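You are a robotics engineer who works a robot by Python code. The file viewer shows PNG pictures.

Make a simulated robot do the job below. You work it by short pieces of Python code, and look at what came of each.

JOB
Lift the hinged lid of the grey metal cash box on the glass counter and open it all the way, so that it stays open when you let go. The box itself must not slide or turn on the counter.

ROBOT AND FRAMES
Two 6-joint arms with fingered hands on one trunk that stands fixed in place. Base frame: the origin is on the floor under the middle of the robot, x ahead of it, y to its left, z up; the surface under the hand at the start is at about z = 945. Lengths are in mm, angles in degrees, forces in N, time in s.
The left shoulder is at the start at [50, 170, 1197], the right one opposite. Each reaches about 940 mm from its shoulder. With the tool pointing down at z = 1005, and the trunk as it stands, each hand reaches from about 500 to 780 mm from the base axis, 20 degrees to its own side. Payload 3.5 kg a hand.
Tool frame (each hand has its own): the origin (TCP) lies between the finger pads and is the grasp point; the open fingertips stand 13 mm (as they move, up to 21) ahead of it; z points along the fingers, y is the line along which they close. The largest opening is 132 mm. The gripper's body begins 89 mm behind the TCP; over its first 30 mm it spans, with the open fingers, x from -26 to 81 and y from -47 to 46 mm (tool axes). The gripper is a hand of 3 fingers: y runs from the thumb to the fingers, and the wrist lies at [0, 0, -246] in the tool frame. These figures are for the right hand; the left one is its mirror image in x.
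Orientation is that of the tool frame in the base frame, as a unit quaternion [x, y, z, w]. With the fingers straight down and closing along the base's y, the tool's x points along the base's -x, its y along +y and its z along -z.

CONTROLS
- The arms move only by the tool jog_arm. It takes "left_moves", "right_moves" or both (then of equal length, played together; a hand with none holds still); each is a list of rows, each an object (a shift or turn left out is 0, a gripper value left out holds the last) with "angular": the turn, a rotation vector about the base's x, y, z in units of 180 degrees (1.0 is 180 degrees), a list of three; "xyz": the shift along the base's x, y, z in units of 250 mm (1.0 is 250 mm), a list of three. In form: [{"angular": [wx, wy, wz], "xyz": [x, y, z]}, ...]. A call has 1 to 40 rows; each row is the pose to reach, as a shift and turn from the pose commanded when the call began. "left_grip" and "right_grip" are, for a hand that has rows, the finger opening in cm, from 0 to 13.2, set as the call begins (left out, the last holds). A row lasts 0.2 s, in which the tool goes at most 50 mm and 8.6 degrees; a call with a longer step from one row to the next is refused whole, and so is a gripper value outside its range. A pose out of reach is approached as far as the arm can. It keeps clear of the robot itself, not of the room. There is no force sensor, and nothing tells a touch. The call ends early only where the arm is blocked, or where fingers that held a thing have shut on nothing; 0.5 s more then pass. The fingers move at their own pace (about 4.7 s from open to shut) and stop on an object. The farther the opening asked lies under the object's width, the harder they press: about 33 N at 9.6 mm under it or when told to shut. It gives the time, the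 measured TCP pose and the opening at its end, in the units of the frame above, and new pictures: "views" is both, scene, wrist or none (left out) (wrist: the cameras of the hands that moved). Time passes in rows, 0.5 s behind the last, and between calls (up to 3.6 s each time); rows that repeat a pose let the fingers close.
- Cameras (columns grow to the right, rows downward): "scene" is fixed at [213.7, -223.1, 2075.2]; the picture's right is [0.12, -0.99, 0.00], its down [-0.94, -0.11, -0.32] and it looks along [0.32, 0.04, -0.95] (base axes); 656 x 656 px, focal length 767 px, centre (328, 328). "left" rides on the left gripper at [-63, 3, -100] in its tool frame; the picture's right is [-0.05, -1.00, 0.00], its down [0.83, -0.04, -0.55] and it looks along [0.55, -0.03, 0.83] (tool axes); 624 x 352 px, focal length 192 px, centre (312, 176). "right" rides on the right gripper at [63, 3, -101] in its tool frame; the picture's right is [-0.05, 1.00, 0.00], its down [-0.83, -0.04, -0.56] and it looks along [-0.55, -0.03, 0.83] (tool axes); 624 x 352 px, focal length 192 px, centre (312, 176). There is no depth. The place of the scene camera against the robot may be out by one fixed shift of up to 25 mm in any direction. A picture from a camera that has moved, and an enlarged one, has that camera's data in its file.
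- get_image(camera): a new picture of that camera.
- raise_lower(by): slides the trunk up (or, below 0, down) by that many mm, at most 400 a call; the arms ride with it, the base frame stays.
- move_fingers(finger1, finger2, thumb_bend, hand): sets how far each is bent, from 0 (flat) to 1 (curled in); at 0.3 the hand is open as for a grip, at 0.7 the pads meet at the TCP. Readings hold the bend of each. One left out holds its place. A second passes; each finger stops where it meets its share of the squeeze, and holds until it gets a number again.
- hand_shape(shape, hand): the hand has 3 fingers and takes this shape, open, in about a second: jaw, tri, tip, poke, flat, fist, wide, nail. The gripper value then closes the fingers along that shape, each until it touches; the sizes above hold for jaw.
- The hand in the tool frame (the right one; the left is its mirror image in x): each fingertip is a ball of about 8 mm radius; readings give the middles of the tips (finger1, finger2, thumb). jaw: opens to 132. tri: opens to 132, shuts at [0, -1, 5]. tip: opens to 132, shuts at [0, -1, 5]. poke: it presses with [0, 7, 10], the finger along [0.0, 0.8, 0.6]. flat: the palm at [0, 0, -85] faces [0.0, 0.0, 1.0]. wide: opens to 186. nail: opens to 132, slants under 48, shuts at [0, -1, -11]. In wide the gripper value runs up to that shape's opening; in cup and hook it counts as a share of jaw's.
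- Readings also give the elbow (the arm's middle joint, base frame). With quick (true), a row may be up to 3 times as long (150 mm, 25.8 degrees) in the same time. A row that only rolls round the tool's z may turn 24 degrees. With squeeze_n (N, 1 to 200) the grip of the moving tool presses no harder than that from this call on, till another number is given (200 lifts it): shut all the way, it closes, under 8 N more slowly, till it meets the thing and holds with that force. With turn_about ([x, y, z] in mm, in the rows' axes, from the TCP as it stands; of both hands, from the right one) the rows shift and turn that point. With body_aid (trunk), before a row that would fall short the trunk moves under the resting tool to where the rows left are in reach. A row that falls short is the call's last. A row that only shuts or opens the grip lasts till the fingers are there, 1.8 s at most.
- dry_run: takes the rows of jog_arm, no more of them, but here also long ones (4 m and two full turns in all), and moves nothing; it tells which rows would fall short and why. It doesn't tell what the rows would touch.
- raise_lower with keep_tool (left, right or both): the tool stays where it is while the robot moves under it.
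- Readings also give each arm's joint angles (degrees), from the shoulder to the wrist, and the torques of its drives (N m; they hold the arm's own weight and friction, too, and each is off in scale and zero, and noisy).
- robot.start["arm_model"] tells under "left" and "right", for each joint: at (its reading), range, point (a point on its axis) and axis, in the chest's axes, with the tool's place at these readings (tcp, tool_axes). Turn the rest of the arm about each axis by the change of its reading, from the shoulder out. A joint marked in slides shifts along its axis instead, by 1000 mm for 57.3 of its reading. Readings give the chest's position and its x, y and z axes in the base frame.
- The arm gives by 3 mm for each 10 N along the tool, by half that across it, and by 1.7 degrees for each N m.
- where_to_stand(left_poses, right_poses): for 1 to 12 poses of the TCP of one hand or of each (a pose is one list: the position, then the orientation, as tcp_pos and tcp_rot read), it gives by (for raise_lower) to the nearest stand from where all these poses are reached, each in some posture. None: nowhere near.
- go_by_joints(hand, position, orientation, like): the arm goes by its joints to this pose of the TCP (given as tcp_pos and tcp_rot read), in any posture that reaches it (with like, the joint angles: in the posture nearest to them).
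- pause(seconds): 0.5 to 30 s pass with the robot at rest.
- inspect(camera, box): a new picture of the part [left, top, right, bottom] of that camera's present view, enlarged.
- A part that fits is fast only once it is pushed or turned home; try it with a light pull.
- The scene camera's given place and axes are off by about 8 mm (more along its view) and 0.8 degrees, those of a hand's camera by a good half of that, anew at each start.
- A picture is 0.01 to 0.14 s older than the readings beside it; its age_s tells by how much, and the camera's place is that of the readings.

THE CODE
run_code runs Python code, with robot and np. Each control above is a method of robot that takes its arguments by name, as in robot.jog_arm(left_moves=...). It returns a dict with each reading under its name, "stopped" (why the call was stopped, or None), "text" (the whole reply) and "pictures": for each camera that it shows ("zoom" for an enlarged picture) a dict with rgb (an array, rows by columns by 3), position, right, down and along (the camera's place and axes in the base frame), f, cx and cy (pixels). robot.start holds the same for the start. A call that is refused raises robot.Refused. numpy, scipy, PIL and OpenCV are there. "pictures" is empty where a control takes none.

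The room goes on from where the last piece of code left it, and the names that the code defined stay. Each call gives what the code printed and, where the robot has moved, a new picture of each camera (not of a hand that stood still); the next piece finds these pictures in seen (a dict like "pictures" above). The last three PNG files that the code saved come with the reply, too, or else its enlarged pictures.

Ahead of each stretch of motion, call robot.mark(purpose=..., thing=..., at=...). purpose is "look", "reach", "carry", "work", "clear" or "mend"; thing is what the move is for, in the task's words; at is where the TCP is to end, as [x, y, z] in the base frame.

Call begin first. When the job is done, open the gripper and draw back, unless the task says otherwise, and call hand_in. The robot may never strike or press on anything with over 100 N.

Request:
begin()

```text
The code runs in /workdir/runs/start0.
clock: 0.0
left_tcp_pos: [682.1, 169.6, 1098.8]
left_tcp_rot: [0.0, 1.0, -0.001, -0.001]
left_opening: 131.8
left_shape: jaw
left_bend: [0.3, 0.3, 0.3]
left_fingertips: [[-11.4, 73.9, 4.5], [12.5, 74.2, 4.9], [-0.1, -75.2, 4.7]]
left_joint angles: [0.0, 103.2, 0.0, 13.1, 0.0, -103.2, 90.0]
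left_joint torques: [0.53, 11.09, 0.05, 5.32, -0.13, -0.15, -0.04]
left_elbow: [586.6, 171.2, 1325.5]
right_tcp_pos: [218.9, -682.4, 1077.9]
right_tcp_rot: [0.0, 1.0, -0.001, 0.001]
right_opening: 131.6
right_shape: jaw
right_bend: [0.3, 0.3, 0.3]
right_fingertips: [[11.8, 74.3, 4.5], [-12.5, 74.1, 5.0], [0.2, -75.3, 4.4]]
right_joint angles: [71.6, 103.4, 0.0, 7.7, 0.0, -103.2, -161.6]
right_joint torques: [-0.01, 13.16, -0.47, 7.1, 0.07, -0.1, 0.06]
right_elbow: [190.5, -588.8, 1300.0]
trunk travel left (down, up): [-682.0, 28.0]
chest position: [-0.2, -0.5, 1197.1]
chest axes: [[1.0, 0.0, 0.0001], [0.0, 1.0, 0.0006], [-0.0001, -0.0006, 1.0]]
at 0 s; pictures: scene, right, left
```

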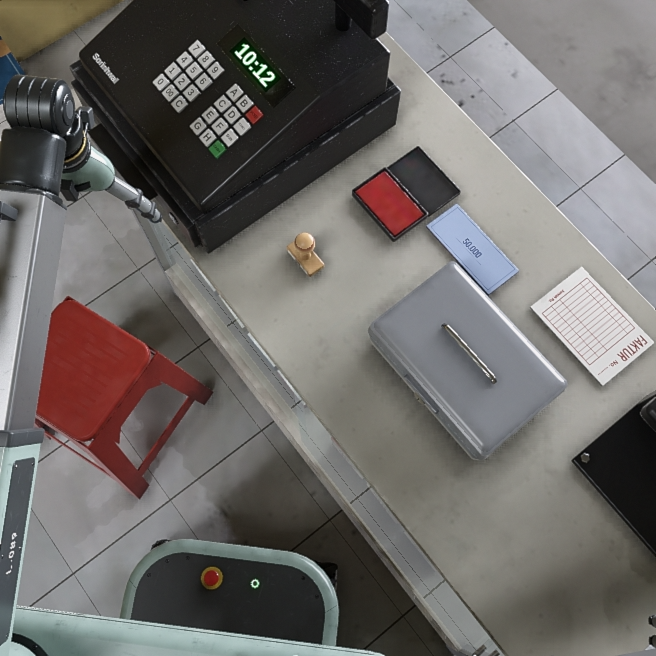

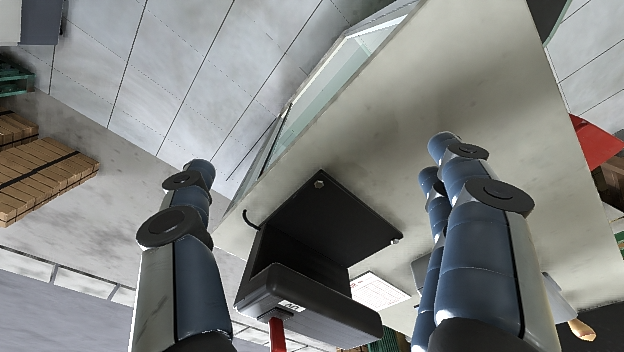

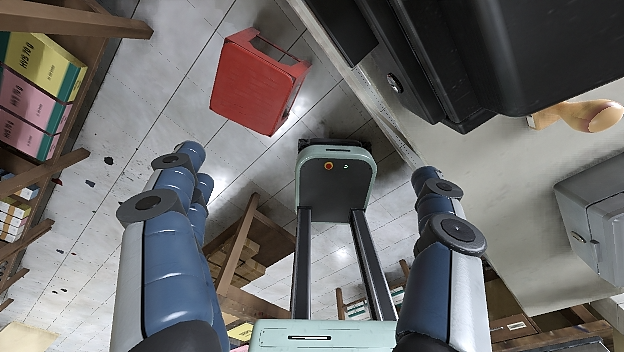

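```python
from PIL import Image
import json
print(robot.start.keys())
print(robot.start['arm_model'])
for k,v in robot.start['pictures'].items():
    print(k,{a:(b if a!='rgb' else b.shape) for a,b in v.items()})
r=robot.inspect(camera='scene',box=[350,245,590,485])
z1=r['pictures']['zoom']; print({a:(b if a!='rgb' else b.shape) for a,b in z1.items()})
r=robot.inspect(camera='scene',box=[370,345,470,445])
z2=r['pictures']['zoom']
r=robot.inspect(camera='left',box=[524,150,624,300])
z3=r['pictures']['zoom']
```

```text
dict_keys(['stopped', 'text', 'clock', 'left_tcp_pos', 'left_tcp_rot', 'left_opening', 'left_shape', 'left_bend', 'left_fingertips', 'left_joint angles', 'left_joint torques', 'left_elbow', 'right_tcp_pos', 'right_tcp_rot', 'right_opening', 'right_shape', 'right_bend', 'right_fingertips', 'right_joint angles', 'right_joint torques', 'right_elbow', 'trunk travel left (down, up)', 'chest position', 'chest axes', 'pictures', 'arm_model'])
{'left': {'at': [0.0, 103.18, 0.01, 13.14, -0.01, -103.16, 89.99], 'range': [[-107.0, 107.0], [38.0, 138.0], [0.0, 0.0], [0.0, 16.0], [-164.0, 164.0], [-115.0, 115.0], [-172.0, 172.0]], 'point': [[50.1, 170.6, -129.4], [50.1, 170.7, 0.6], [342.2, 170.7, 69.0], [585.0, 170.7, 125.9], [585.0, 170.7, 125.9], [682.4, 170.8, 148.7], [682.4, 170.7, 83.7]], 'axis': [[0.0001, 0.0006, 1.0], [0.0, -1.0, 0.0006], [0.0, 0.0, 0.0], [0.9737, 0.0001, 0.228], [-0.9737, -0.0001, -0.228], [0.0, -1.0, 0.0004], [-0.0004, 0.0004, 1.0]], 'slides': [False, False, False, True, False, False, False], 'tcp': [682.5, 170.6, -97.7], 'tool_axes': [[-1.0, 0.0002, -0.0004], [0.0002, 1.0, -0.0004], [0.0004, -0.0004, -1.0]]}, 'right': {'at': [71.64, 103.38, 0.0, 7.67, 0.05, -103.23, -161.63], 'range': [[-107.0, 107.0], [38.0, 138.0], [0.0, 0.0], [0.0, 16.0],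 [-164.0, 164.0], [-115.0, 115.0], [-172.0, 172.0]], 'point': [[50.1, -169.4, -129.2], [50.1, -169.3, 0.8], [142.0, -446.3, 70.4], [189.2, -588.3, 106.1], [189.2, -588.3, 106.1], [219.8, -680.6, 129.3], [219.9, -680.8, 64.3]], 'axis': [[-0.0001, -0.0006, -1.0], [-0.9491, -0.315, 0.0002], [0.0, 0.0, 0.0], [0.3065, -0.9232, 0.2319], [0.3065, -0.9232, 0.2319], [-0.949, -0.3152, -0.0006], [0.0015, -0.0028, -1.0]], 'slides': [False, False, False, True, False, False, False], 'tcp': [220.2, -681.3, -117.1], 'tool_axes': [[-1.0, -0.0001, -0.0015], [0.0, 1.0, -0.0028], [0.0015, -0.0028, -1.0]]}}
scene {'position': array([ 213.7, -223.1, 2075.2]), 'right': array([ 0.1211, -0.9926,  0.    ]), 'down': array([-0.9396, -0.1147, -0.3226]), 'along': array([ 0.3202,  0.0391, -0.9465]), 'f': 767.3, 'cx': 328.0, 'cy': 328.0, 'age_s': 0.044, 'rgb': (656, 656, 3)}
right {'position': array([ 156.7, -678. , 1177.4]), 'right': array([ 0.0519,  0.9987, -0.0019]), 'down': array([ 0.8291, -0.042 ,  0.5575]), 'along': array([ 0.5567, -0.0305, -0.8302]), 'f': 191.8, 'cx': 312.0, 'cy': 176.0, 'age_s': 0.016, 'rgb': (352, 624, 3)}
left {'position': array([ 745.2,  173.2, 1200. ]), 'right': array([ 5.210e-02, -9.987e-01, -6.000e-04]), 'down': array([-0.8307, -0.0437,  0.555 ]), 'along': array([-0.5542, -0.0284, -0.8318]), 'f': 191.8, 'cx': 312.0, 'cy': 176.0, 'age_s': 0.051, 'rgb': (352, 624, 3)}
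{'position': array([ 213.7, -223.1, 2075.2]), 'right': array([ 0.1211, -0.9926,  0.    ]), 'down': array([-0.9396, -0.1147, -0.3226]), 'along': array([ 0.3202,  0.0391, -0.9465]), 'f': 2097.2, 'cx': -60.1, 'cy': 226.9, 'age_s': 0.044, 'rgb': (656, 656, 3)}
at 0 s; pictures: 002_zoom.png, 003_zoom.png, 004_zoom.png
```

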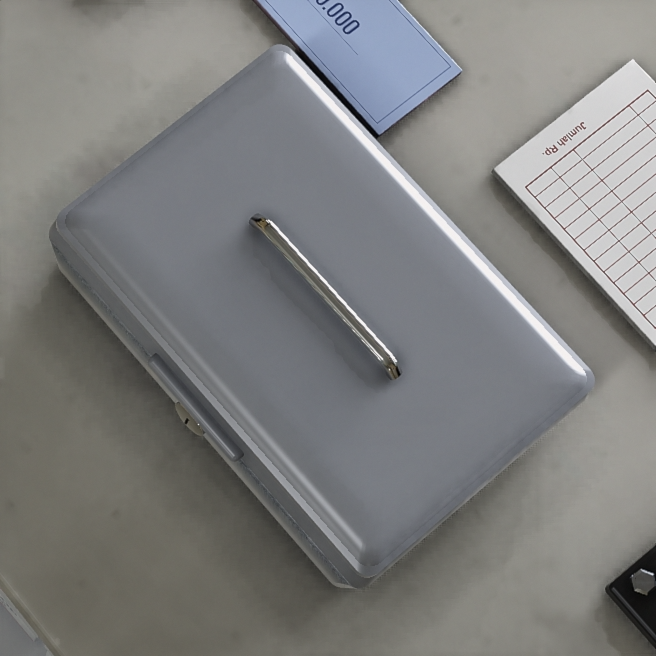

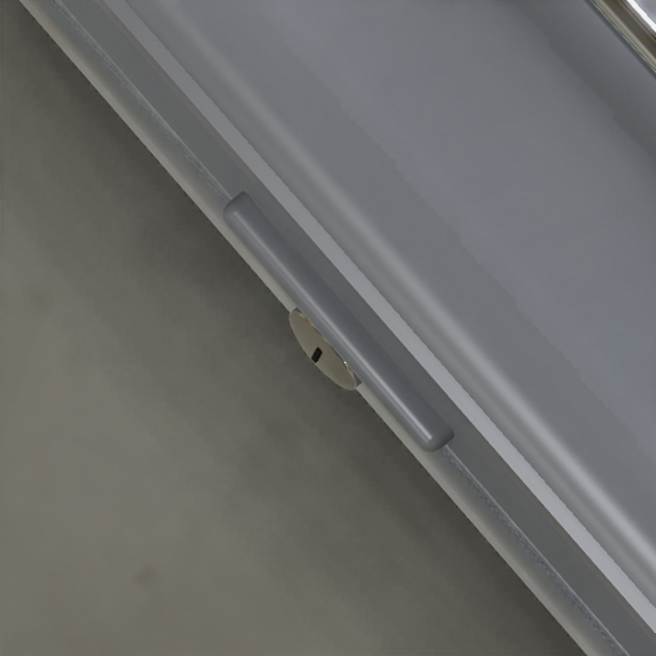

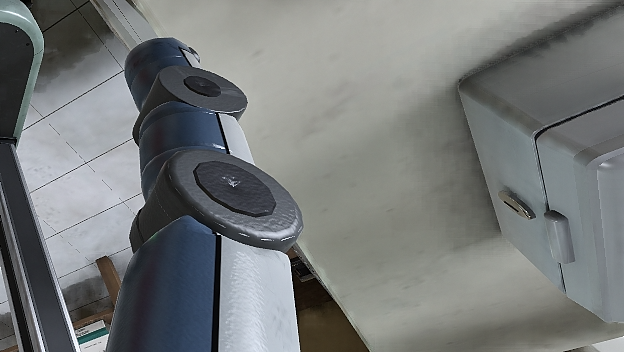

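```python
r=robot.inspect(camera='left',box=[544,160,624,205]); z4=r['pictures']['zoom']
r=robot.inspect(camera='left',box=[544,205,624,290]); z5=r['pictures']['zoom']
r=robot.inspect(camera='right',box=[380,230,600,352]); z6=r['pictures']['zoom']
for z in (z3,z4,z5,z6): print(z['f'],z['cx'],z['cy'])
```

```text
450.2 -108.2 61.0
1496.3 -1809.6 125.3
794.4 -668.0 -120.1
544.1 -192.9 -147.2
at 0 s; pictures: 005_zoom.png, 006_zoom.png, 007_zoom.png
```

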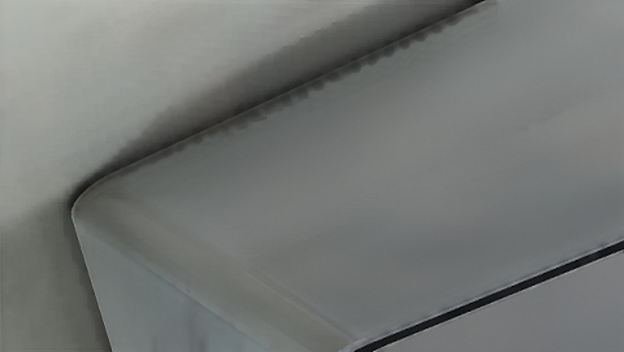

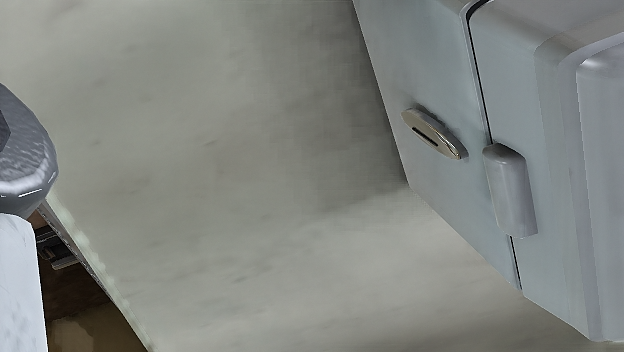

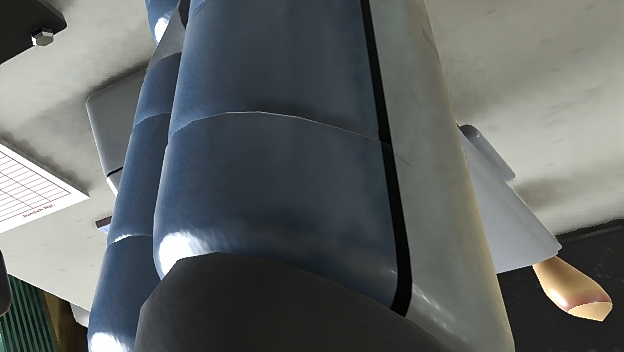

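```python
from scipy.spatial.transform import Rotation as Rot
np.set_printoptions(precision=1,suppress=True)
def ray(c,u,v):
    d=np.array(c['along'])+np.array(c['right'])*(u-c['cx'])/c['f']+np.array(c['down'])*(v-c['cy'])/c['f']
    return np.array(c['position'],float),d/np.linalg.norm(d)
def onz(c,u,v,z):
    o,d=ray(c,u,v); return o+d*(z-o[2])/d[2]
def tri(*obs):
    A=np.zeros((3,3));b=np.zeros(3);R=[]
    for c,u,v in obs:
        o,d=ray(c,u,v);M=np.eye(3)-np.outer(d,d);A+=M;b+=M@o;R.append((o,M))
    p=np.linalg.solve(A,b);return p,[round(float(np.linalg.norm(M@(p-o))),1) for o,M in R]
def proj(c,p):
    q=np.array(p,float)-c['position'];w=q@c['along']
    return np.array([c['cx']+c['f']*(q@c['right'])/w,c['cy']+c['f']*(q@c['down'])/w])
S=robot.start['pictures']['scene'];L=robot.start['pictures']['left'];Rr=robot.start['pictures']['right']
print('keyhole',tri((z2,317,355),(z5,425,137)))
print('lip left end',tri((z2,234,203),(z5,500,149)))
print('lip right end',tri((z2,443,441),(z5,520,236)))
print('stamp top',tri((S,305,241),(L,606,116),(z6,592,310)))
print('bottom FL corner',onz(z4,73,210,945),onz(z1,52,255,945))
print('bottom FR',onz(z5,410,187,945),onz(z1,335,585,945))
print('bottom BR', onz(z6,87,100,945))
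print('paper corner',tri((z1,494,171),(z6,88,198)))
print('bolt',tri((z1,643,581),(z6,42,39)))
for z in (1020,1035,1045):
    print(z,[onz(z1,*p,z) for p in [(52,220),(280,38),(600,380),(365,587)]])
    print(' handle',[onz(z1,*p,z+20) for p in [(256,217),(396,375)]])
```

```text
keyhole (array([ 488.5, -320.1,  974.9]), [4.6, 4.6])
lip left end (array([ 513.9, -296.9, 1001.7]), [4.4, 4.4])
lip right end (array([ 464.8, -345.8, 1005.6]), [4.8, 4.8])
stamp top (array([ 703.6, -119. , 1020.2]), [9.2, 8.9, 9.4])
bottom FL corner [ 574.7 -236.6  945. ] [ 587.  -241.5  945. ]
bottom FR [ 413.2 -404.6  945. ] [ 419.7 -412.1  945. ]
bottom BR [ 542.8 -491.3  945. ]
paper corner (array([ 655.7, -477.9,  966.3]), [6.2, 6.2])
bolt (array([ 431.3, -561.1,  978.4]), [6.0, 6.0])
1020 [array([ 581.7, -238.3, 1020. ]), array([ 701.9, -351.4, 1020. ]), array([ 528.9, -529.5, 1020. ]), array([ 406.9, -414.6, 1020. ])]
 handle [array([ 589.3, -343.6, 1040. ]), array([ 512.9, -420.5, 1040. ])]
1035 [array([ 576.5, -238. , 1035. ]), array([ 695. , -349.6, 1035. ]), array([ 524.4, -525.2, 1035. ]), array([ 404.1, -411.8, 1035. ])]
 handle [array([ 583.9, -341.8, 1055. ]), array([ 508.6, -417.7, 1055. ])]
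1045 [array([ 573. , -237.9, 1045. ]), array([ 690.3, -348.3, 1045. ]), array([ 521.4, -522.3, 1045. ]), array([ 402.3, -410. , 1045. ])]
 handle [array([ 580.3, -340.7, 1065. ]), array([ 505.7, -415.8, 1065. ])]
at 0 s; pictures: none, as the robot has not moved
```

```python
r=robot.inspect(camera='scene',box=[0,70,200,270]); z7=r['pictures']['zoom']
r=robot.inspect(camera='scene',box=[100,150,400,450]); z8=r['pictures']['zoom']
r=robot.inspect(camera='scene',box=[420,305,520,405]); z9=r['pictures']['zoom']
for p in [(140,215),(180,245),(300,400),(500,650)]: print('edge',onz(S,*p,945))
for p in [(208,253),(400,120)]: print('reg base',onz(S,*p,945))
print('reg corner base',tri((S,208,253),(L,464,134)))
print(proj(S,[682.1,169.6-75.2,1094.1]))
```

```text
edge [752.9 153.  945. ]
edge [707.7  78.1 945. ]
edge [ 477.1 -148.4  945. ]
edge [ 164.6 -465.   945. ]
reg base [699.3  30.8 945. ]
reg base [ 985.  -253.3  945. ]
reg corner base (array([ 675.7,   14.1, 1008.9]), [4.4, 4.4])
[146.2 215.5]
at 0 s; pictures: 008_zoom.png, 009_zoom.png, 010_zoom.png
```

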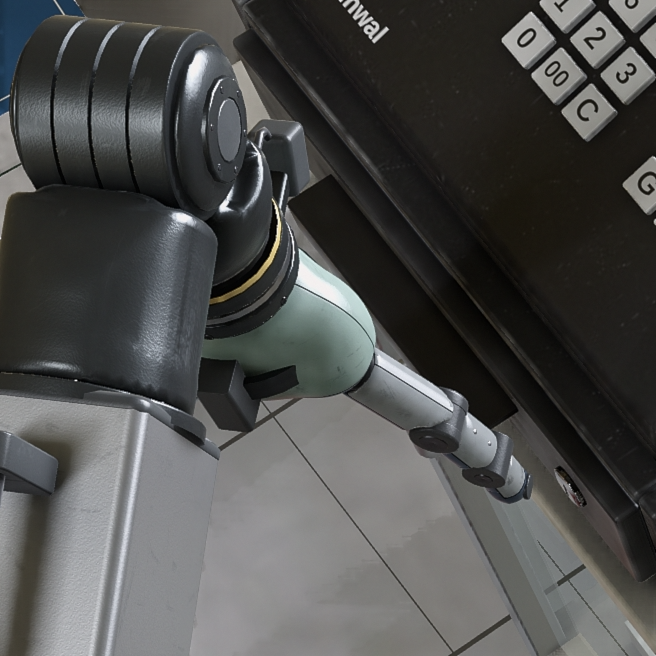

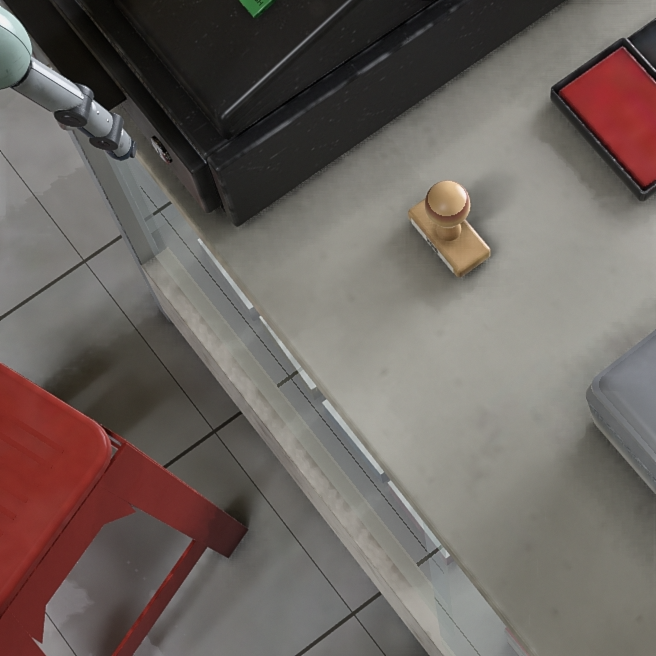

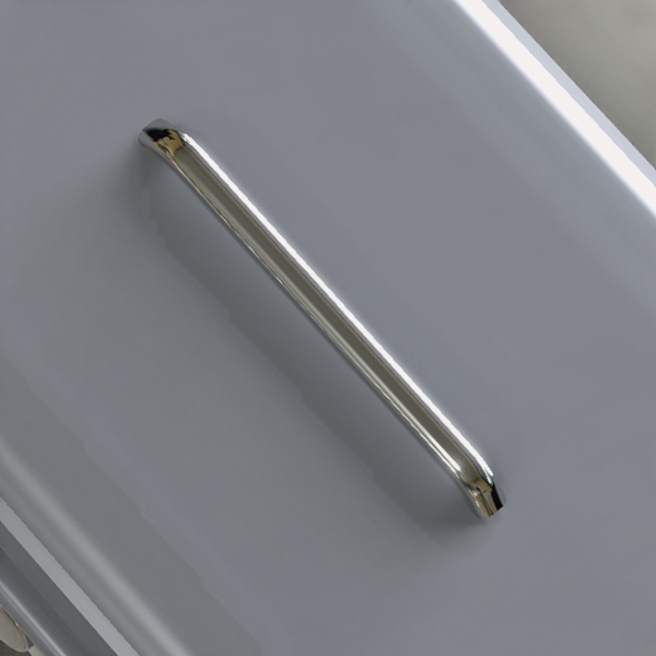

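```python
st=robot.start
pL=np.array(st['left_tcp_pos']);RL=Rot.from_quat(st['left_tcp_rot'])
def ontool(c,u,v,x,p=pL,R=RL):
    o,d=ray(c,u,v);o=R.inv().apply(o-p);d=R.inv().apply(d);return o+d*(x-o[0])/d[0]
for x in (-9,-11,-13): print(x,ontool(z3,234,184,x),ontool(z3,202,86,x))
print('tip',ontool(z3,160,70,0))
r=robot.inspect(camera='left',box=[370,150,530,240]); za=r['pictures']['zoom']
r=robot.inspect(camera='scene',box=[100,165,175,240]); zb=r['pictures']['zoom']
r=robot.inspect(camera='scene',box=[456,456,656,656]); zc=r['pictures']['zoom']
pR=np.array(st['right_tcp_pos']);RR=Rot.from_quat(st['right_tcp_rot'])
for t in st['right_fingertips']: print(proj(zc,pR+RR.apply(t)))
print(proj(za,pL+RL.apply(st['left_fingertips'][2])),proj(zb,pL+RL.apply(st['left_fingertips'][2])))
```

```text
-9 [ -9.  -54.7 -51.5] [ -9.  -65.3 -24.3]
-11 [-11.  -52.6 -53.4] [-11.  -62.7 -27.2]
-13 [-13.  -50.4 -55.2] [-13.  -60.2 -30.1]
tip [  0.  -69.4  -5.1]
[610.9 589.9]
[610.3 520.3]
[1019.9  609.2]
[225.1  84.5] [404.5 440.4]
at 0 s; pictures: 011_zoom.png, 012_zoom.png, 013_zoom.png
```

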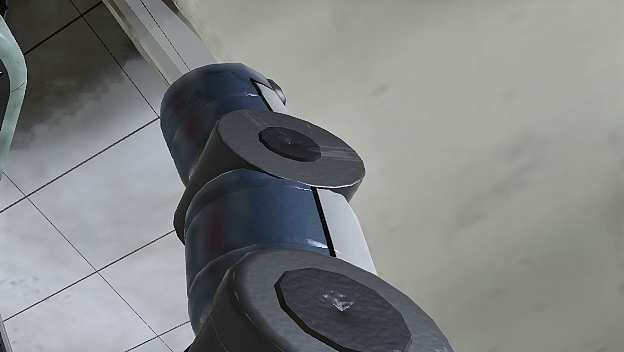

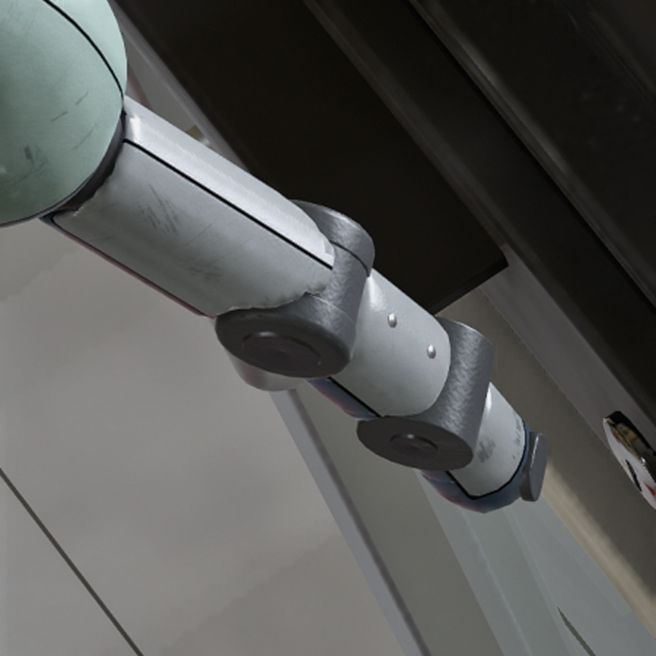

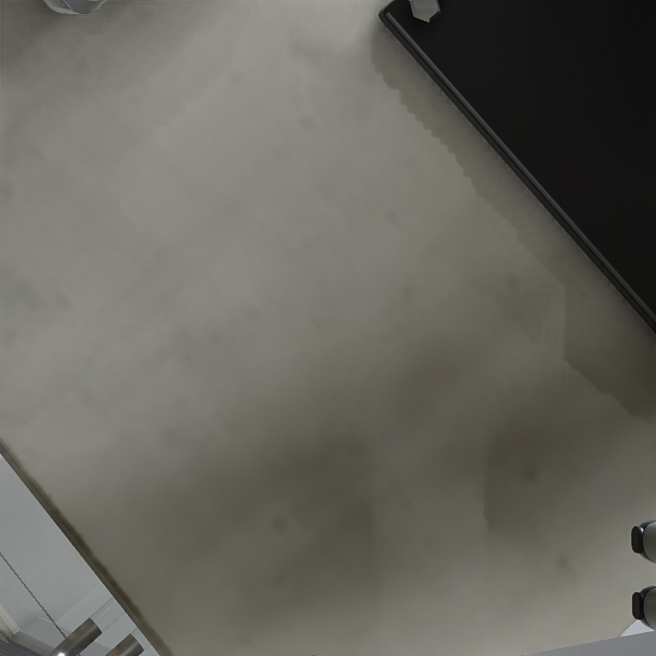

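```python
from scipy.optimize import least_squares
def adj(c,x):
    # x: shift and turn in camera's own axes
    A=np.array([c['right'],c['down'],c['along']]).T
    B=A@Rot.from_rotvec(np.radians(x[3:6])).as_matrix()
    d=dict(c);d['position']=np.array(c['position'])+A@x[:3];d['right'],d['down'],d['along']=B.T;return d
tipL=pL+RL.apply(st['left_fingertips'][2]);tR=[pR+RR.apply(t) for t in st['right_fingertips']]
known=[(0,zb,484,462,tipL,.6),(0,zc,657,608,tR[0],1),(0,zc,657,539,tR[1],1)]
pts={'key':[(0,z2,317,355,.3),(1,z5,425,137,.3)],
'lipL':[(0,z2,234,203,.7),(1,z5,500,149,1)],
'lipR':[(0,z2,443,441,.7),(1,z5,520,234,1)],
'stamp':[(0,z8,448,201,1),(1,L,603,116,2),(2,z6,586,303,2)],
'paper':[(0,z1,494,171,.5),(2,z6,88,198,.5)],
'bolt':[(0,z1,643,581,.5),(2,z6,42,40,.5)]}
names=list(pts)
def res(x):
    r=[]
    for i,c,u,v,P,s in known:
        f0=[767.3,191.8,191.8][i];r+=list((proj(adj(c,x[6*i:6*i+6]),P)-[u,v])*f0/c['f']/s)
    for k,n in enumerate(names):
        for i,c,u,v,s in pts[n]:
            f0=[767.3,191.8,191.8][i];r+=list((proj(adj(c,x[6*i:6*i+6]),x[18+3*k:21+3*k])-[u,v])*f0/c['f']/s)
    r+=list(x[:18]/np.array([12,12,14,.5,.5,.5]+[3,3,4,.3,.3,.3]*2))
    return r
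x0=np.r_[np.zeros(18),np.concatenate([tri(*[(c,u,v) for i,c,u,v,s in pts[n]])[0] for n in names])]
sol=least_squares(res,x0);X=sol.x;print(sol.cost,X[:18].reshape(3,6))
for k,n in enumerate(names):print(n,X[18+3*k:21+3*k])
xs,xl=X[:6],X[6:12]
print('FL',onz(adj(z4,xl),73,210,945),onz(adj(z1,xs),52,255,945))
print('FR',onz(adj(z5,xl),410,187,945),onz(adj(z1,xs),335,585,945))
for z in (1030,):
    print(z,[onz(adj(z1,xs),*p,z) for p in [(52,220),(280,38),(600,380),(365,587)]])
e=onz(adj(z2,xs),656,630,1025)-onz(adj(z2,xs),110,0,1025);print('front edge dir',np.degrees(np.arctan2(e[1],e[0])))
print('reg top corner',tri((adj(z8,xs),222,118),(adj(L,xl),510,108)))
for z in (1050,1100,1150): print(onz(adj(z8,xs),222,130,z),onz(adj(S,xs),75,65,z))
```

```text
1.84986023830501 [[-8.4 -2.5  6.   0.1 -0.3  0. ]
 [ 1.2  0.6 -2.7 -0.   0.1  0. ]
 [-0.8 -0.2  2.8  0.1 -0.2 -0. ]]
key [ 493.1 -306.5  983.2]
lipL [ 518.1 -283.5 1009.5]
lipR [ 470.1 -332.3 1012.3]
stamp [ 706.3 -112.8 1016.5]
paper [ 666.6 -469.6  954. ]
bolt [ 441.  -553.3  964.5]
FL [ 573.8 -244.   945. ] [ 589.5 -226.2  945. ]
FR [ 409.8 -415.3  945. ] [ 422.9 -396.   945. ]
1030 [array([ 580.6, -223.2, 1030. ]), array([ 698.9, -334.6, 1030. ]), array([ 528.2, -510. , 1030. ]), array([ 408.1, -397.1, 1030. ])]
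front edge dir -134.33007702856835
reg top corner (array([ 721.3,   39.2, 1073.1]), [1.1, 1.1])
[ 725.1   43.  1050. ] [ 954.7  288.7 1050. ]
[ 700.2   30.4 1100. ] [ 918.5  264.1 1100. ]
[ 675.3   17.8 1150. ] [ 882.4  239.4 1150. ]
at 0 s; pictures: none, as the robot has not moved
```

```python
def ori(psi,phi,rho=0):
    ps,ph=np.radians([psi,phi])
    z=np.array([np.cos(ph)*np.cos(ps),np.cos(ph)*np.sin(ps),-np.sin(ph)])
    y=np.array([np.sin(ph)*np.cos(ps),np.sin(ph)*np.sin(ps),np.cos(ph)])
    return Rot.from_matrix(np.array([np.cross(y,z),y,z]).T)*Rot.from_euler('z',rho,degrees=True)
cmd=[pL.copy(),RL]
def rows(poses):
    return [{'xyz':[float(v) for v in (np.array(p)-cmd[0])/250],'angular':[float(v) for v in (R*cmd[1].inv()).as_rotvec()/np.pi]} for p,R in poses]
def steps(poses):
    q=[tuple(cmd)]+list(poses)
    return max(np.linalg.norm(q[i+1][0]-q[i][0]) for i in range(len(poses))),max(np.degrees((q[i+1][1]*q[i][1].inv()).magnitude()) for i in range(len(poses)))
def ease(t,a=.2):
    v=1/(1-a)
    return v*t*t/(2*a) if t<a else (1-v*(1-t)**2/(2*a) if t>1-a else v*(t-a/2))
SH=np.array([50,170.])
N=25;P1=[]
for i in range(1,N+1):
    t=ease(i/N);az=-45.7*t;rad=632+(624-632)*t-42*np.sin(np.pi*t)
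    z=1098.8+(1038-1098.8)*t**2
    P1.append((np.r_[SH+rad*np.array([np.cos(np.radians(az)),np.sin(np.radians(az))]),z],ori(-44.3*t,90-54*t,-90*(1-t))))
print(steps(P1),P1[-1][0])
print(robot.dry_run(left_moves=rows(P1))['text'])
b=np.array([np.cos(np.radians(-44.3)),np.sin(np.radians(-44.3)),0]);Z=np.array([0,0,1.]);a=np.cross(Z,b)
H=np.array([494,-308,1003.])+170*b+18*a
def lidpt(th,u,n):
    t=np.radians(th);return H+u*(-np.cos(t)*b+np.sin(t)*Z)+n*(np.sin(t)*b+np.cos(t)*Z)
T=[P1[7],P1[15],P1[-1]]+[(lidpt(th,150,25),ori(-44.3,36)) for th in range(0,121,10)]
print(robot.dry_run(left_moves=rows(T))['text'])
```

```text
(np.float64(25.318232216959164), np.float64(7.2235356171248455)) [ 485.8 -276.6 1038. ]
every row is in reach
left fingertips at the last pose, as now bent (base frame): [[512.0, -318.0, 1095.0], [528.0, -301.0, 1095.0], [457.0, -248.0, 975.0]]
left hand would fall short: row 3, 15, 16 (row 3: joint 3 at its end (1 is at the shoulder); short by 44.0 mm and 12.0 degrees; no clear posture reaches the last pose from here; with body_aid the robot looks for a place from which the rows are in reach)
left fingertips at the last pose, as now bent (base frame): [[723.0, -523.0, 1178.0], [740.0, -506.0, 1178.0], [669.0, -453.0, 1058.0]]
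at 0 s; pictures: scene
```

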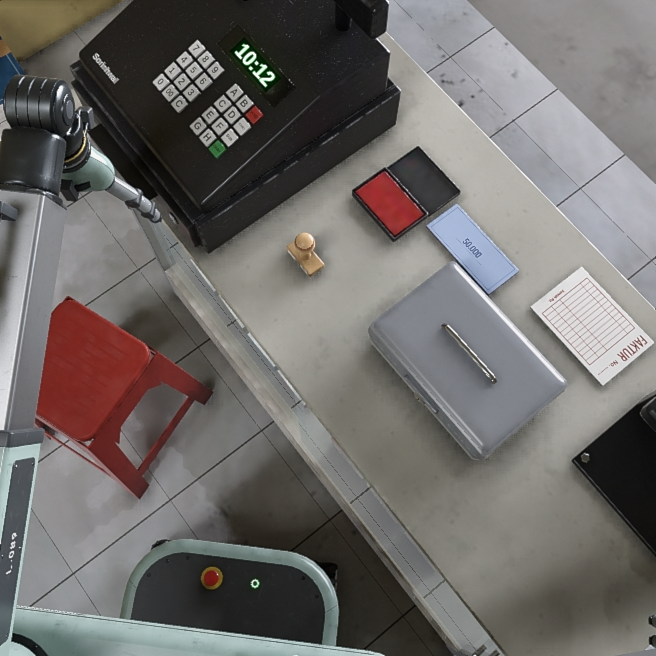

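```python
def go(poses,**kw):
    print('steps',steps(poses))
    r=robot.jog_arm(left_moves=rows(poses),**kw)
    if r['stopped']: print('STOPPED',r['stopped'])
    cmd[0]=np.array(poses[-1][0]).copy();cmd[1]=poses[-1][1]
    print({k:v for k,v in r.items() if k.startswith('left_') or k in('clock','chest position')})
    print('cmd',cmd[0]);return r
robot.mark(purpose='reach',thing='lid of the grey metal cash box',at=[float(v) for v in P1[-1][0]])
r1=go(P1,left_grip=7.0,views='both')
print(r1['text'])
```

```text
steps (np.float64(25.318232216959164), np.float64(7.2235356171248455))
{'clock': 6.3, 'left_tcp_pos': [486.8, -275.9, 1038.1], 'left_tcp_rot': [0.82, 0.346, 0.177, 0.419], 'left_opening': 70.1, 'left_shape': 'jaw', 'left_bend': [0.49, 0.49, 0.49], 'left_fingertips': [[-11.9, 43.2, 4.4], [11.5, 42.7, 5.7], [-0.4, -44.0, 4.3]], 'left_joint angles': [-46.1, 88.2, 0.0, 0.3, -2.6, -34.1, 3.2], 'left_joint torques': [0.88, 8.49, 0.05, 0.47, -0.06, 0.67, -0.08], 'left_elbow': [275.8, -63.9, 1186.9], 'chest position': [-0.6, -0.9, 1197.1]}
cmd [ 485.8 -276.6 1038. ]
clock: 6.3
left_tcp_pos: [486.8, -275.9, 1038.1]
left_tcp_rot: [0.82, 0.346, 0.177, 0.419]
left_opening: 70.1
left_shape: jaw
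left_bend: [0.49, 0.49, 0.49]
left_fingertips: [[-11.9, 43.2, 4.4], [11.5, 42.7, 5.7], [-0.4, -44.0, 4.3]]
left_joint angles: [-46.1, 88.2, 0.0, 0.3, -2.6, -34.1, 3.2]
left_joint torques: [0.88, 8.49, 0.05, 0.47, -0.06, 0.67, -0.08]
left_elbow: [275.8, -63.9, 1186.9]
right_tcp_pos: [218.4, -682.4, 1077.6]
right_tcp_rot: [0.0, 1.0, 0.0, 0.001]
right_opening: 131.6
right_shape: jaw
right_bend: [0.3, 0.3, 0.3]
right_fingertips: [[11.8, 74.3, 4.5], [-12.5, 74.1, 5.0], [0.2, -75.3, 4.4]]
right_joint angles: [71.7, 103.4, 0.0, 7.7, 0.1, -103.3, -161.6]
right_joint torques: [-0.02, 13.3, -0.22, 6.5, 0.09, -0.09, -0.02]
right_elbow: [190.5, -588.8, 1300.0]
left joints allow a turn about the tool's z of: [170.0, -170.0]
trunk travel left (down, up): [-682.0, 28.0]
chest position: [-0.6, -0.9, 1197.1]
chest axes: [[1.0, 0.0, 0.0004], [0.0, 1.0, 0.001], [-0.0004, -0.001, 1.0]]
at 6 s; pictures: scene, left
```

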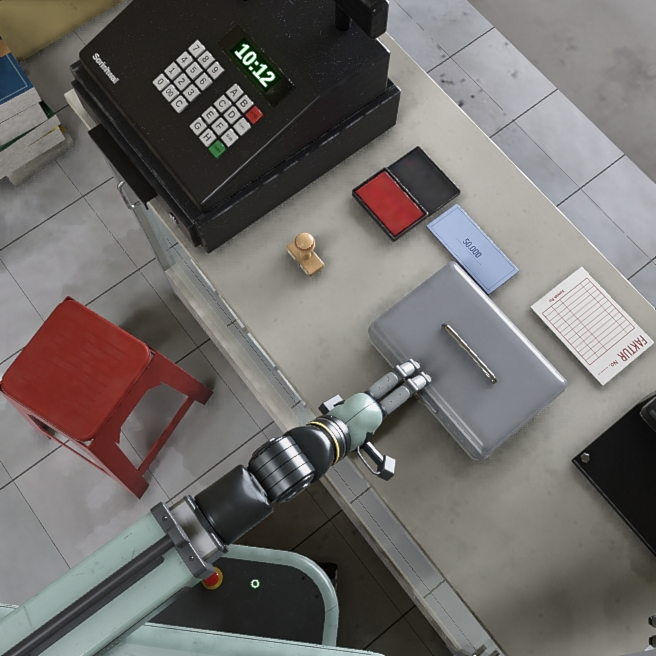

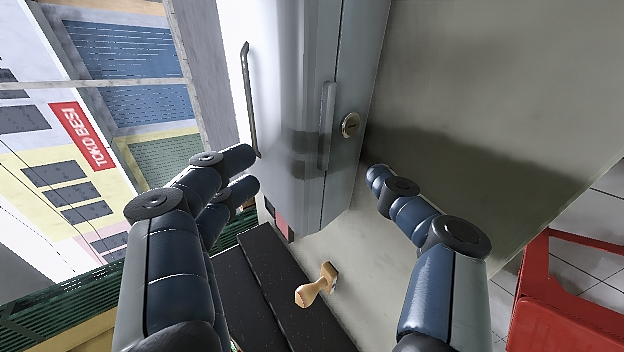

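```python
L1=seen['left'];S1=seen['scene']
y1=robot.inspect(camera='left',box=[240,70,453,190])['pictures']['zoom']
y2=robot.inspect(camera='left',box=[200,135,413,255])['pictures']['zoom']
y3=robot.inspect(camera='scene',box=[360,340,460,440])['pictures']['zoom']
p1=np.array(r1['left_tcp_pos']);R1=Rot.from_quat(r1['left_tcp_rot'])
for t in r1['left_fingertips']:
    P=p1+R1.apply(t);print(P,proj(y1,P),proj(y2,P),proj(adj(y3,xs),P))
```

```text
[ 499.2 -304.6 1070.5] [  4.8 217.9] [122.   27.4] [420.9 257.6]
[ 516.  -288.3 1069.4] [ 24.1 310.1] [141.3 119.6] [348.5 171.4]
[ 470.6 -260.6  999.9] [413.9 285.3] [531.1  94.8] [171.  445.5]
at 6 s; pictures: 019_zoom.png, 020_zoom.png, 021_zoom.png
```

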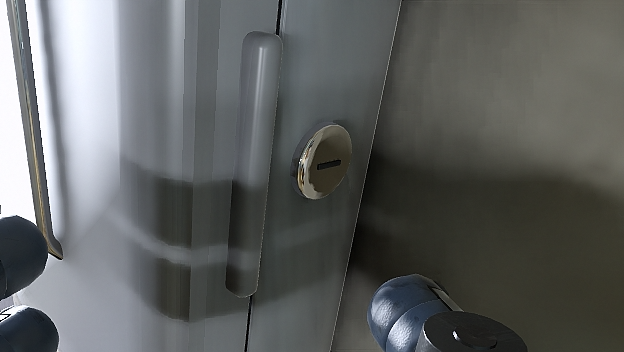

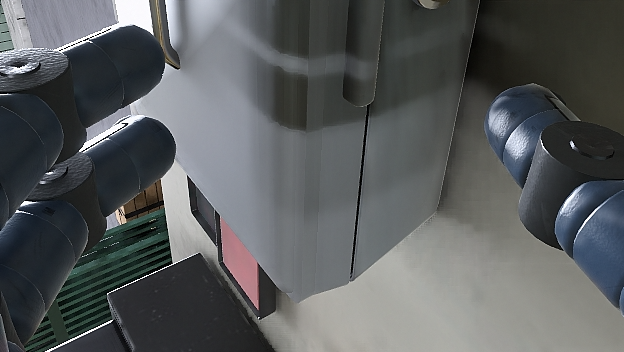

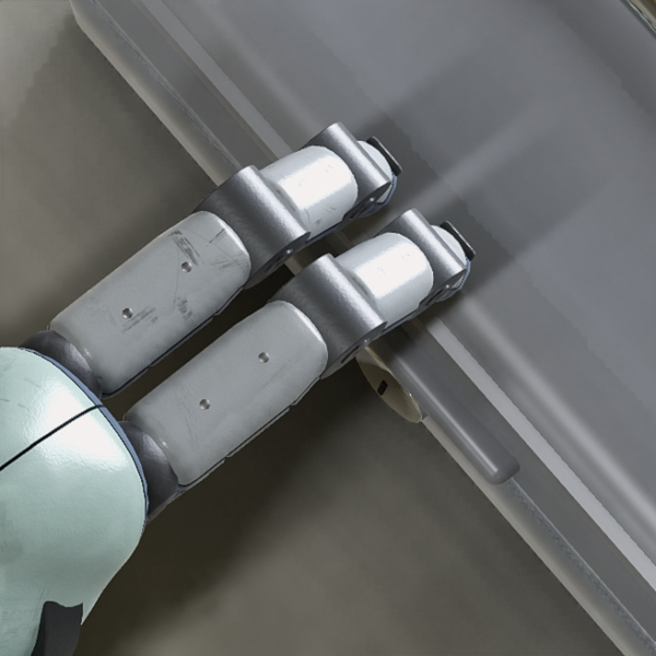

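```python
y4=robot.inspect(camera='left',box=[150,30,398,170])['pictures']['zoom']
y5=robot.inspect(camera='left',box=[320,150,533,270])['pictures']['zoom']
y6=robot.inspect(camera='left',box=[90,130,303,250])['pictures']['zoom']
```

```text
at 6 s; pictures: 022_zoom.png, 023_zoom.png, 024_zoom.png
```

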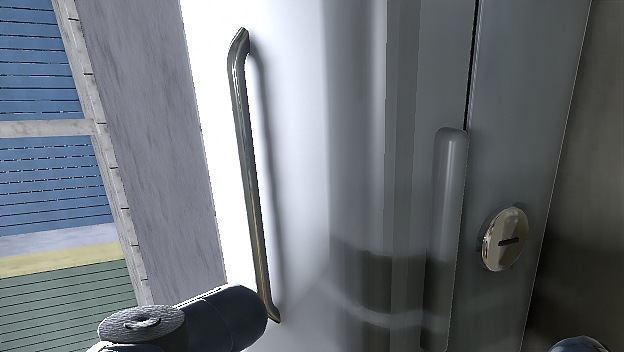

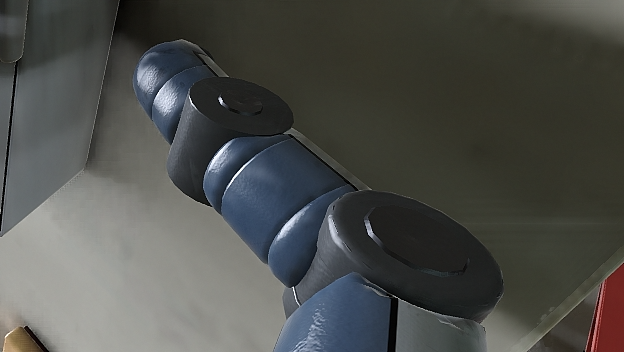

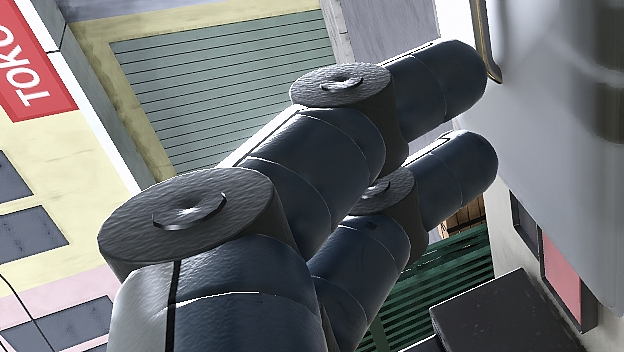

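```python
t1=[p1+R1.apply(t) for t in [[-12,43,5],[12,43,5],[0,-44,4.4]]]
def fit(known,pts,prior=[12,12,14,.5,.5,.5]+[3,3,4,.35,.35,.35]*2):
    names=list(pts)
    def res(x):
        r=[]
        for i,c,u,v,P,s in known:
            f0=[767.3,191.8,191.8][i];r+=list((proj(adj(c,x[6*i:6*i+6]),P)-[u,v])*f0/c['f']/s)
        for k,n in enumerate(names):
            for i,c,u,v,s in pts[n]:
                f0=[767.3,191.8,191.8][i];r+=list((proj(adj(c,x[6*i:6*i+6]),x[18+3*k:21+3*k])-[u,v])*f0/c['f']/s)
        r+=list(x[:18]/np.array(prior));return r
    x0=np.r_[np.zeros(18),np.concatenate([tri(*[(c,u,v) for i,c,u,v,s in pts[n]])[0] for n in names])]
    sol=least_squares(res,x0);X=sol.x;print(sol.cost,X[:18].reshape(3,6));print(np.array(sol.fun))
    return X[:6],X[6:12],X[12:18],{n:X[18+3*k:21+3*k] for k,n in enumerate(names)}
O=np.array([50,170,0.])
def sab(P): P=np.array(P)-O;return np.array([P@b,P@a,P[2]])
known0=[(0,zb,484,462,tipL,.6),(0,zc,657,608,tR[0],1),(0,zc,657,539,tR[1],1),(0,y3,436,262,t1[0],.8),(0,y3,362,178,t1[1],.8)]
knownL=[(1,y2,128,61,t1[0],1.2),(1,y2,143,147,t1[1],1.2),(1,y2,520,119,t1[2],1.2),(1,za,215,115,tipL,1.5)]
pts={'key':[(0,z2,317,355,.3),(1,z5,425,137,.4),(1,y1,329,164.5,.6)],
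'lipL':[(0,z2,234,203,.7),(1,z5,500,149,1),(1,y1,242,293,2)],
'lipR':[(0,z2,443,441,.7),(1,z5,520,234,1),(1,y1,262,36,2)],
'stamp':[(0,z8,448,201,1),(1,L,603,116,2),(2,z6,586,303,2),(1,L1,305,296,1.5)],
'hL':[(0,z9,152,133,.7),(1,y4,275,319,1)],
'hR':[(0,z9,492,507,.7),(1,y4,243,32,1)],
'paper':[(0,z1,494,171,.5),(2,z6,88,198,.5)],
'bolt':[(0,z1,643,581,.5),(2,z6,42,40,.5)]}
for kn in (known0,known0+knownL):
    xs,xl,xr,Q=fit(kn,pts)
    for n in Q: print(n,Q[n],sab(Q[n]))
print('tips',[sab(t) for t in t1],sab(p1))
```

```text
11.71903934101942 [[-19.7 -10.8   7.1  -0.3   0.2   0. ]
 [ -1.5  -5.3  -4.4   0.   -0.    0.3]
 [ -0.9  -0.5   3.7   0.3  -0.3  -0.1]]
[ 1.1  0.2  0.8  0.3  0.5  0.  -0.7  0.4 -1.2 -0.3 -0.1 -0.1  0.3 -0.
  0.3 -0.  -0.2 -0.2  0.1  0.2  0.3 -0.5 -0.1  0.2  0.1 -0.2 -0.2 -0.
  0.2 -0.4 -1.   0.4 -0.5 -0.3 -1.9  0.  -0.2 -0.1 -0.1 -0.2 -0.2 -0.3
  0.  -0.2  0.1 -0.1  0.2 -0.2 -0.1  0.1 -0.1  0.1 -1.6 -0.9  0.5 -0.6
  0.4  0.  -0.5 -1.8 -1.1  0.  -0.   1.  -0.3 -0.2  0.9  0.7 -1.  -0.2]
key [ 494.5 -305.4  980.4] [650.1 -29.8 980.4]
lipL [ 519.7 -281.8 1007.2] [ 651.7    4.7 1007.2]
lipR [ 471.4 -331.  1009.5] [ 651.5  -64.2 1009.5]
stamp [ 709.2 -111.9 1012.2] [ 668.7  258.6 1012.2]
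hL [ 593.9 -326.7 1031.9] [ 736.2   24.4 1031.9]
hR [ 519.2 -405.  1030.7] [ 737.4  -83.8 1030.7]
paper [ 668.4 -470.   950.7] [889.6 -26.2 950.7]
bolt [ 441.9 -553.9  961.9] [ 786.  -244.3  961.9]
14.065422611654144 [[-18.6 -12.1   7.2  -0.4   0.1   0. ]
 [  0.8  -5.7  -3.6   0.   -0.2   0.3]
 [ -0.8  -0.7   4.1   0.3  -0.4  -0.1]]
[ 1.1  0.2  0.8  0.2  0.6 -0.  -0.7  0.3 -1.2 -0.5  0.  -1.1  0.2  0.4
  1.   0.7 -0.6  0.2 -0.1  0.1  0.2 -0.1  0.1 -0.  -0.2 -0.2  0.1  0.2
  0.2 -0.5 -0.2  0.3  0.1 -0.3 -0.3 -0.   0.3 -0.4 -1.1  0.3 -0.6 -0.3
 -2.2  0.2 -0.2 -0.1 -0.1 -0.2 -0.1 -0.2  0.  -0.2  0.1 -0.1  0.2 -0.2
 -0.1  0.1 -0.1  0.1 -1.6 -1.   0.5 -0.8  0.3  0.1  0.3 -1.9 -0.9  0.1
 -0.6  0.8 -0.3 -0.2  1.   0.8 -1.  -0.3]
key [ 494.7 -305.4  978.2] [650.3 -29.7 978.2]
lipL [ 520.  -281.9 1005.1] [ 652.     4.9 1005.1]
lipR [ 471.7 -331.1 1007.1] [ 651.8  -64.1 1007.1]
stamp [ 709.3 -112.  1011.1] [ 668.8  258.6 1011.1]
hL [ 594.3 -326.9 1030. ] [ 736.6   24.5 1030. ]
hR [ 519.4 -405.3 1028.7] [ 737.8  -83.9 1028.7]
paper [ 668.2 -470.   949.8] [889.4 -26.3 949.8]
bolt [ 441.7 -553.8  961.3] [ 785.9 -244.5  961.3]
tips [array([ 653.3,  -26. , 1070. ]), array([ 653.3,   -2. , 1070. ]), array([601.8, -14.1, 999.9])] [ 624.   -14.1 1038.1]
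at 6 s; pictures: none, as the robot has not moved
```

```python
def ray2(c,u,v):
    o,d=ray(c,u,v);o=sab(o)[[0,2]];d=np.array([d@b,d[2]]);return o,d/np.linalg.norm(d)
def x2(A,B):
    t=np.linalg.solve(np.array([A[1],-B[1]]).T,B[0]-A[0]);return A[0]+t[0]*A[1]
cs=adj(z2,xs);cl=adj(y1,xl);c5=adj(z5,xl);c1=adj(z1,xs)
print('seam',x2(ray2(cs,190,155),ray2(cl,248,325)),x2(ray2(cs,490,492),ray2(cl,279,15)),x2(ray2(cs,190,155),ray2(c5,486,115)))
def at_z(A,z): return A[0]+A[1]*(z-A[0][1])/A[1][1]
def at_s(A,s): return A[0]+A[1]*(s-A[0][0])/A[1][0]
print('lip front',at_z(ray2(cs,260,255),1006),at_z(ray2(cs,395,413),1006),ray2(cs,260,255)[1])
print('lip top at wall',x2(ray2(cs,280,231),ray2(cl,237,140)))
print('lip low sil',at_s(ray2(cl,273,140),648),ray2(cl,273,140)[1],at_s(ray2(c5,490,190),648),ray2(c5,490,190)[1])
print('lip up sil',at_s(ray2(cl,237,140),655),at_s(ray2(c5,531,195),655))
print('bottom',at_s(ray2(cl,372,150),655),at_s(ray2(cl,345,280),655),at_s(ray2(c5,390,120),655))
print('wall top edge',x2(ray2(cs,500,463),ray2(cl,219,60)),x2(ray2(cs,510,452),ray2(cl,197,60)))
print('rear sil',[at_z(ray2(c1,*p),1022) for p in [(330,86),(450,215),(580,358)]],ray2(c1,450,215)[1])
print('rear sil left cam',at_s(ray2(adj(y4,xl),200,130),805))
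print('sides',[sab(onz(c1,*p,1020)) for p in [(150,130),(480,492)]])
for nm,c,pp,x in [('th',y5,[(418,238),(240,100)],-11.5),('f1',y6,[(188,210),(342,80)],-23.5)]:
    print(nm,[ontool(adj(c,xl),*p,x,p1,R1) for p in pp])
print('open',[ontool(adj(z3,xl),*p,-11.5) for p in [(234,184),(202,86)]])
y7=robot.inspect(camera='left',box=[290,72,394,130])['pictures']['zoom']
y8=robot.inspect(camera='left',box=[570,225,624,256])['pictures']['zoom']
y9=robot.inspect(camera='scene',box=[470,280,580,390])['pictures']['zoom']
```

```text
seam [ 652.5 1001.2] [654.4 999.7] [ 652.3 1002. ]
lip front [ 648.6 1006. ] [ 648.4 1006. ] [ 0.2 -1. ]
lip top at wall [ 654.6 1009.5]
lip low sil [ 648.  1003.3] [ 0.7 -0.7] [ 648.  1003.6] [ 0.6 -0.8]
lip up sil [ 655.  1009.2] [ 655.  1009.5]
bottom [655. 954.] [655. 954.] [655.  956.1]
wall top edge [ 656.4 1015.2] [ 658.4 1020. ]
rear sil [array([ 821.6, 1022. ]), array([ 821.6, 1022. ]), array([ 820.3, 1022. ])] [ 0.4 -0.9]
rear sil left cam [ 805.  1030.3]
sides [array([ 729.8,   99.2, 1020. ]), array([ 732.2, -155.2, 1020. ])]
th [array([-11.5, -58.4, -50.5]), array([-11.5, -46.4, -19.9])]
f1 [array([-23.5,  54.1, -52.5]), array([-23.5,  51. , -20.9])]
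open [array([-11.5, -59. , -47.7]), array([-11.5, -70.3, -18.6])]
at 6 s; pictures: 025_zoom.png, 026_zoom.png, 027_zoom.png
```

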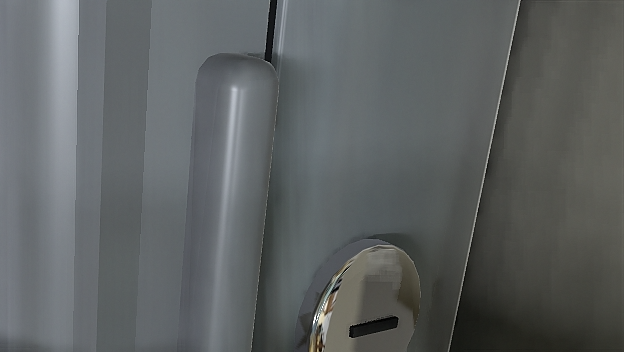

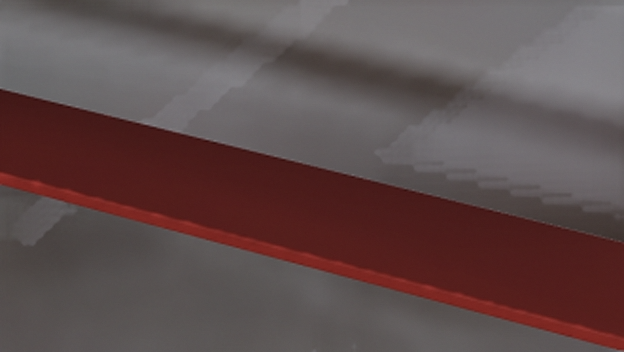

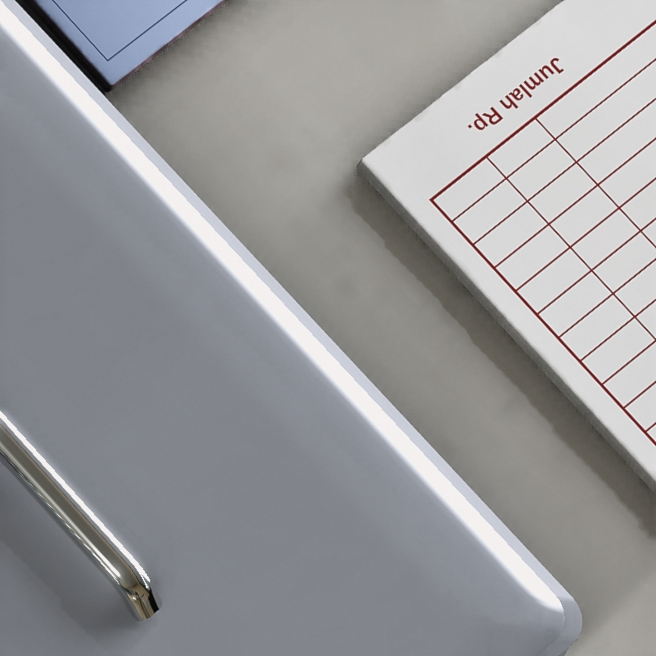

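```python
def W(s,aa,z): return O+s*b+aa*a+z*Z
def by_thumb(s,aa,z,phi,tip):
    R=ori(-44.3,phi);return (W(s,aa,z)-R.apply(tip),R)
tip44=np.array([0,-31,4.4])
s0=sab(cmd[0]+cmd[1].apply(tip44));print(s0)
N=9;P2=[]
for i in range(1,N+1):
    t=ease(i/N,.3)
    P2.append(by_thumb(s0[0]+(642-s0[0])*t,s0[1]+(-11-s0[1])*t,s0[2]+(990.5-s0[2])*(1-(1-t)**1.6),36-12*t,tip44))
for p,R in P2: print(sab(p+R.apply(tip44)),sab(p+R.apply([0,30,5])),np.linalg.norm(p+R.apply([0,0,-246])-[50,170,1197]))
d=robot.dry_run(left_moves=rows(P2))['text'];print(d)
if d.startswith('every row'):
    robot.mark(purpose='reach',thing='lid of the grey metal cash box',at=[float(v) for v in P2[-1][0]])
    r2=go(P2,left_grip=4.4,views='both')
    w1=robot.inspect(camera='left',box=[280,110,440,200])['pictures']['zoom']
    w2=robot.inspect(camera='scene',box=[350,245,590,485])['pictures']['zoom']
    def tips(r): 
        return [np.array(r['left_tcp_pos'])+Rot.from_quat(r['left_tcp_rot']).apply(t) for t in r['left_fingertips']]
    print([sab(t) for t in tips(r2)])
```

```text
[ 609.2  -15.2 1010.3]
[ 610.1  -15.1 1009.4] [ 646.2  -15.1 1058.6] 425.2921262442391
[ 613.   -14.7 1006.7] [ 648.1  -14.7 1056.6] 425.3286692906166
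[ 617.8  -14.1 1002.7] [ 651.4  -14.1 1053.6] 425.7020294885579
[623.  -13.5 998.8] [ 654.9  -13.5 1050.8] 426.5421645496369
[628.2 -12.8 995.5] [ 658.3  -12.8 1048.5] 427.8015866313809
[633.4 -12.1 992.8] [ 661.8  -12.1 1046.8] 429.4391970375364
[638.1 -11.5 991.1] [ 664.9  -11.5 1046. ] 431.2074190122022
[641.  -11.1 990.6] [ 666.7  -11.1 1045.9] 432.38510614897154
[642.  -11.  990.5] [ 667.4  -11.  1046. ] 432.7840023677612
every row is in reach
left fingertips at the last pose, as now bent (base frame): [[516.0, -316.0, 1058.0], [532.0, -299.0, 1058.0], [498.0, -282.0, 979.0]]
steps (np.float64(5.554846540644814), np.float64(1.9047619047619044))
{'clock': 8.6, 'left_tcp_pos': [507.1, -293.1, 1021.7], 'left_tcp_rot': [0.772, 0.326, 0.21, 0.504], 'left_opening': 43.7, 'left_shape': 'jaw', 'left_bend': [0.57, 0.57, 0.57], 'left_fingertips': [[-11.5, 28.8, 4.9], [12.1, 28.8, 4.9], [0.6, -30.9, 3.4]], 'left_joint angles': [-45.7, 80.0, 0.0, 0.7, -5.0, -14.0, 5.6], 'left_joint torques': [1.03, 7.85, 0.15, -1.84, -0.07, 1.02, -0.07], 'left_elbow': [276.6, -62.8, 1142.6], 'chest position': [-0.6, -1.0, 1197.1]}
cmd [ 507.9 -292.3 1020.6]
[array([ 666.7,  -23.6, 1046.1]), array([ 666.7,   -0. , 1046. ]), array([641.2, -11.7, 992.1])]
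at 9 s; pictures: scene, left, 030_zoom.png, 031_zoom.png
```

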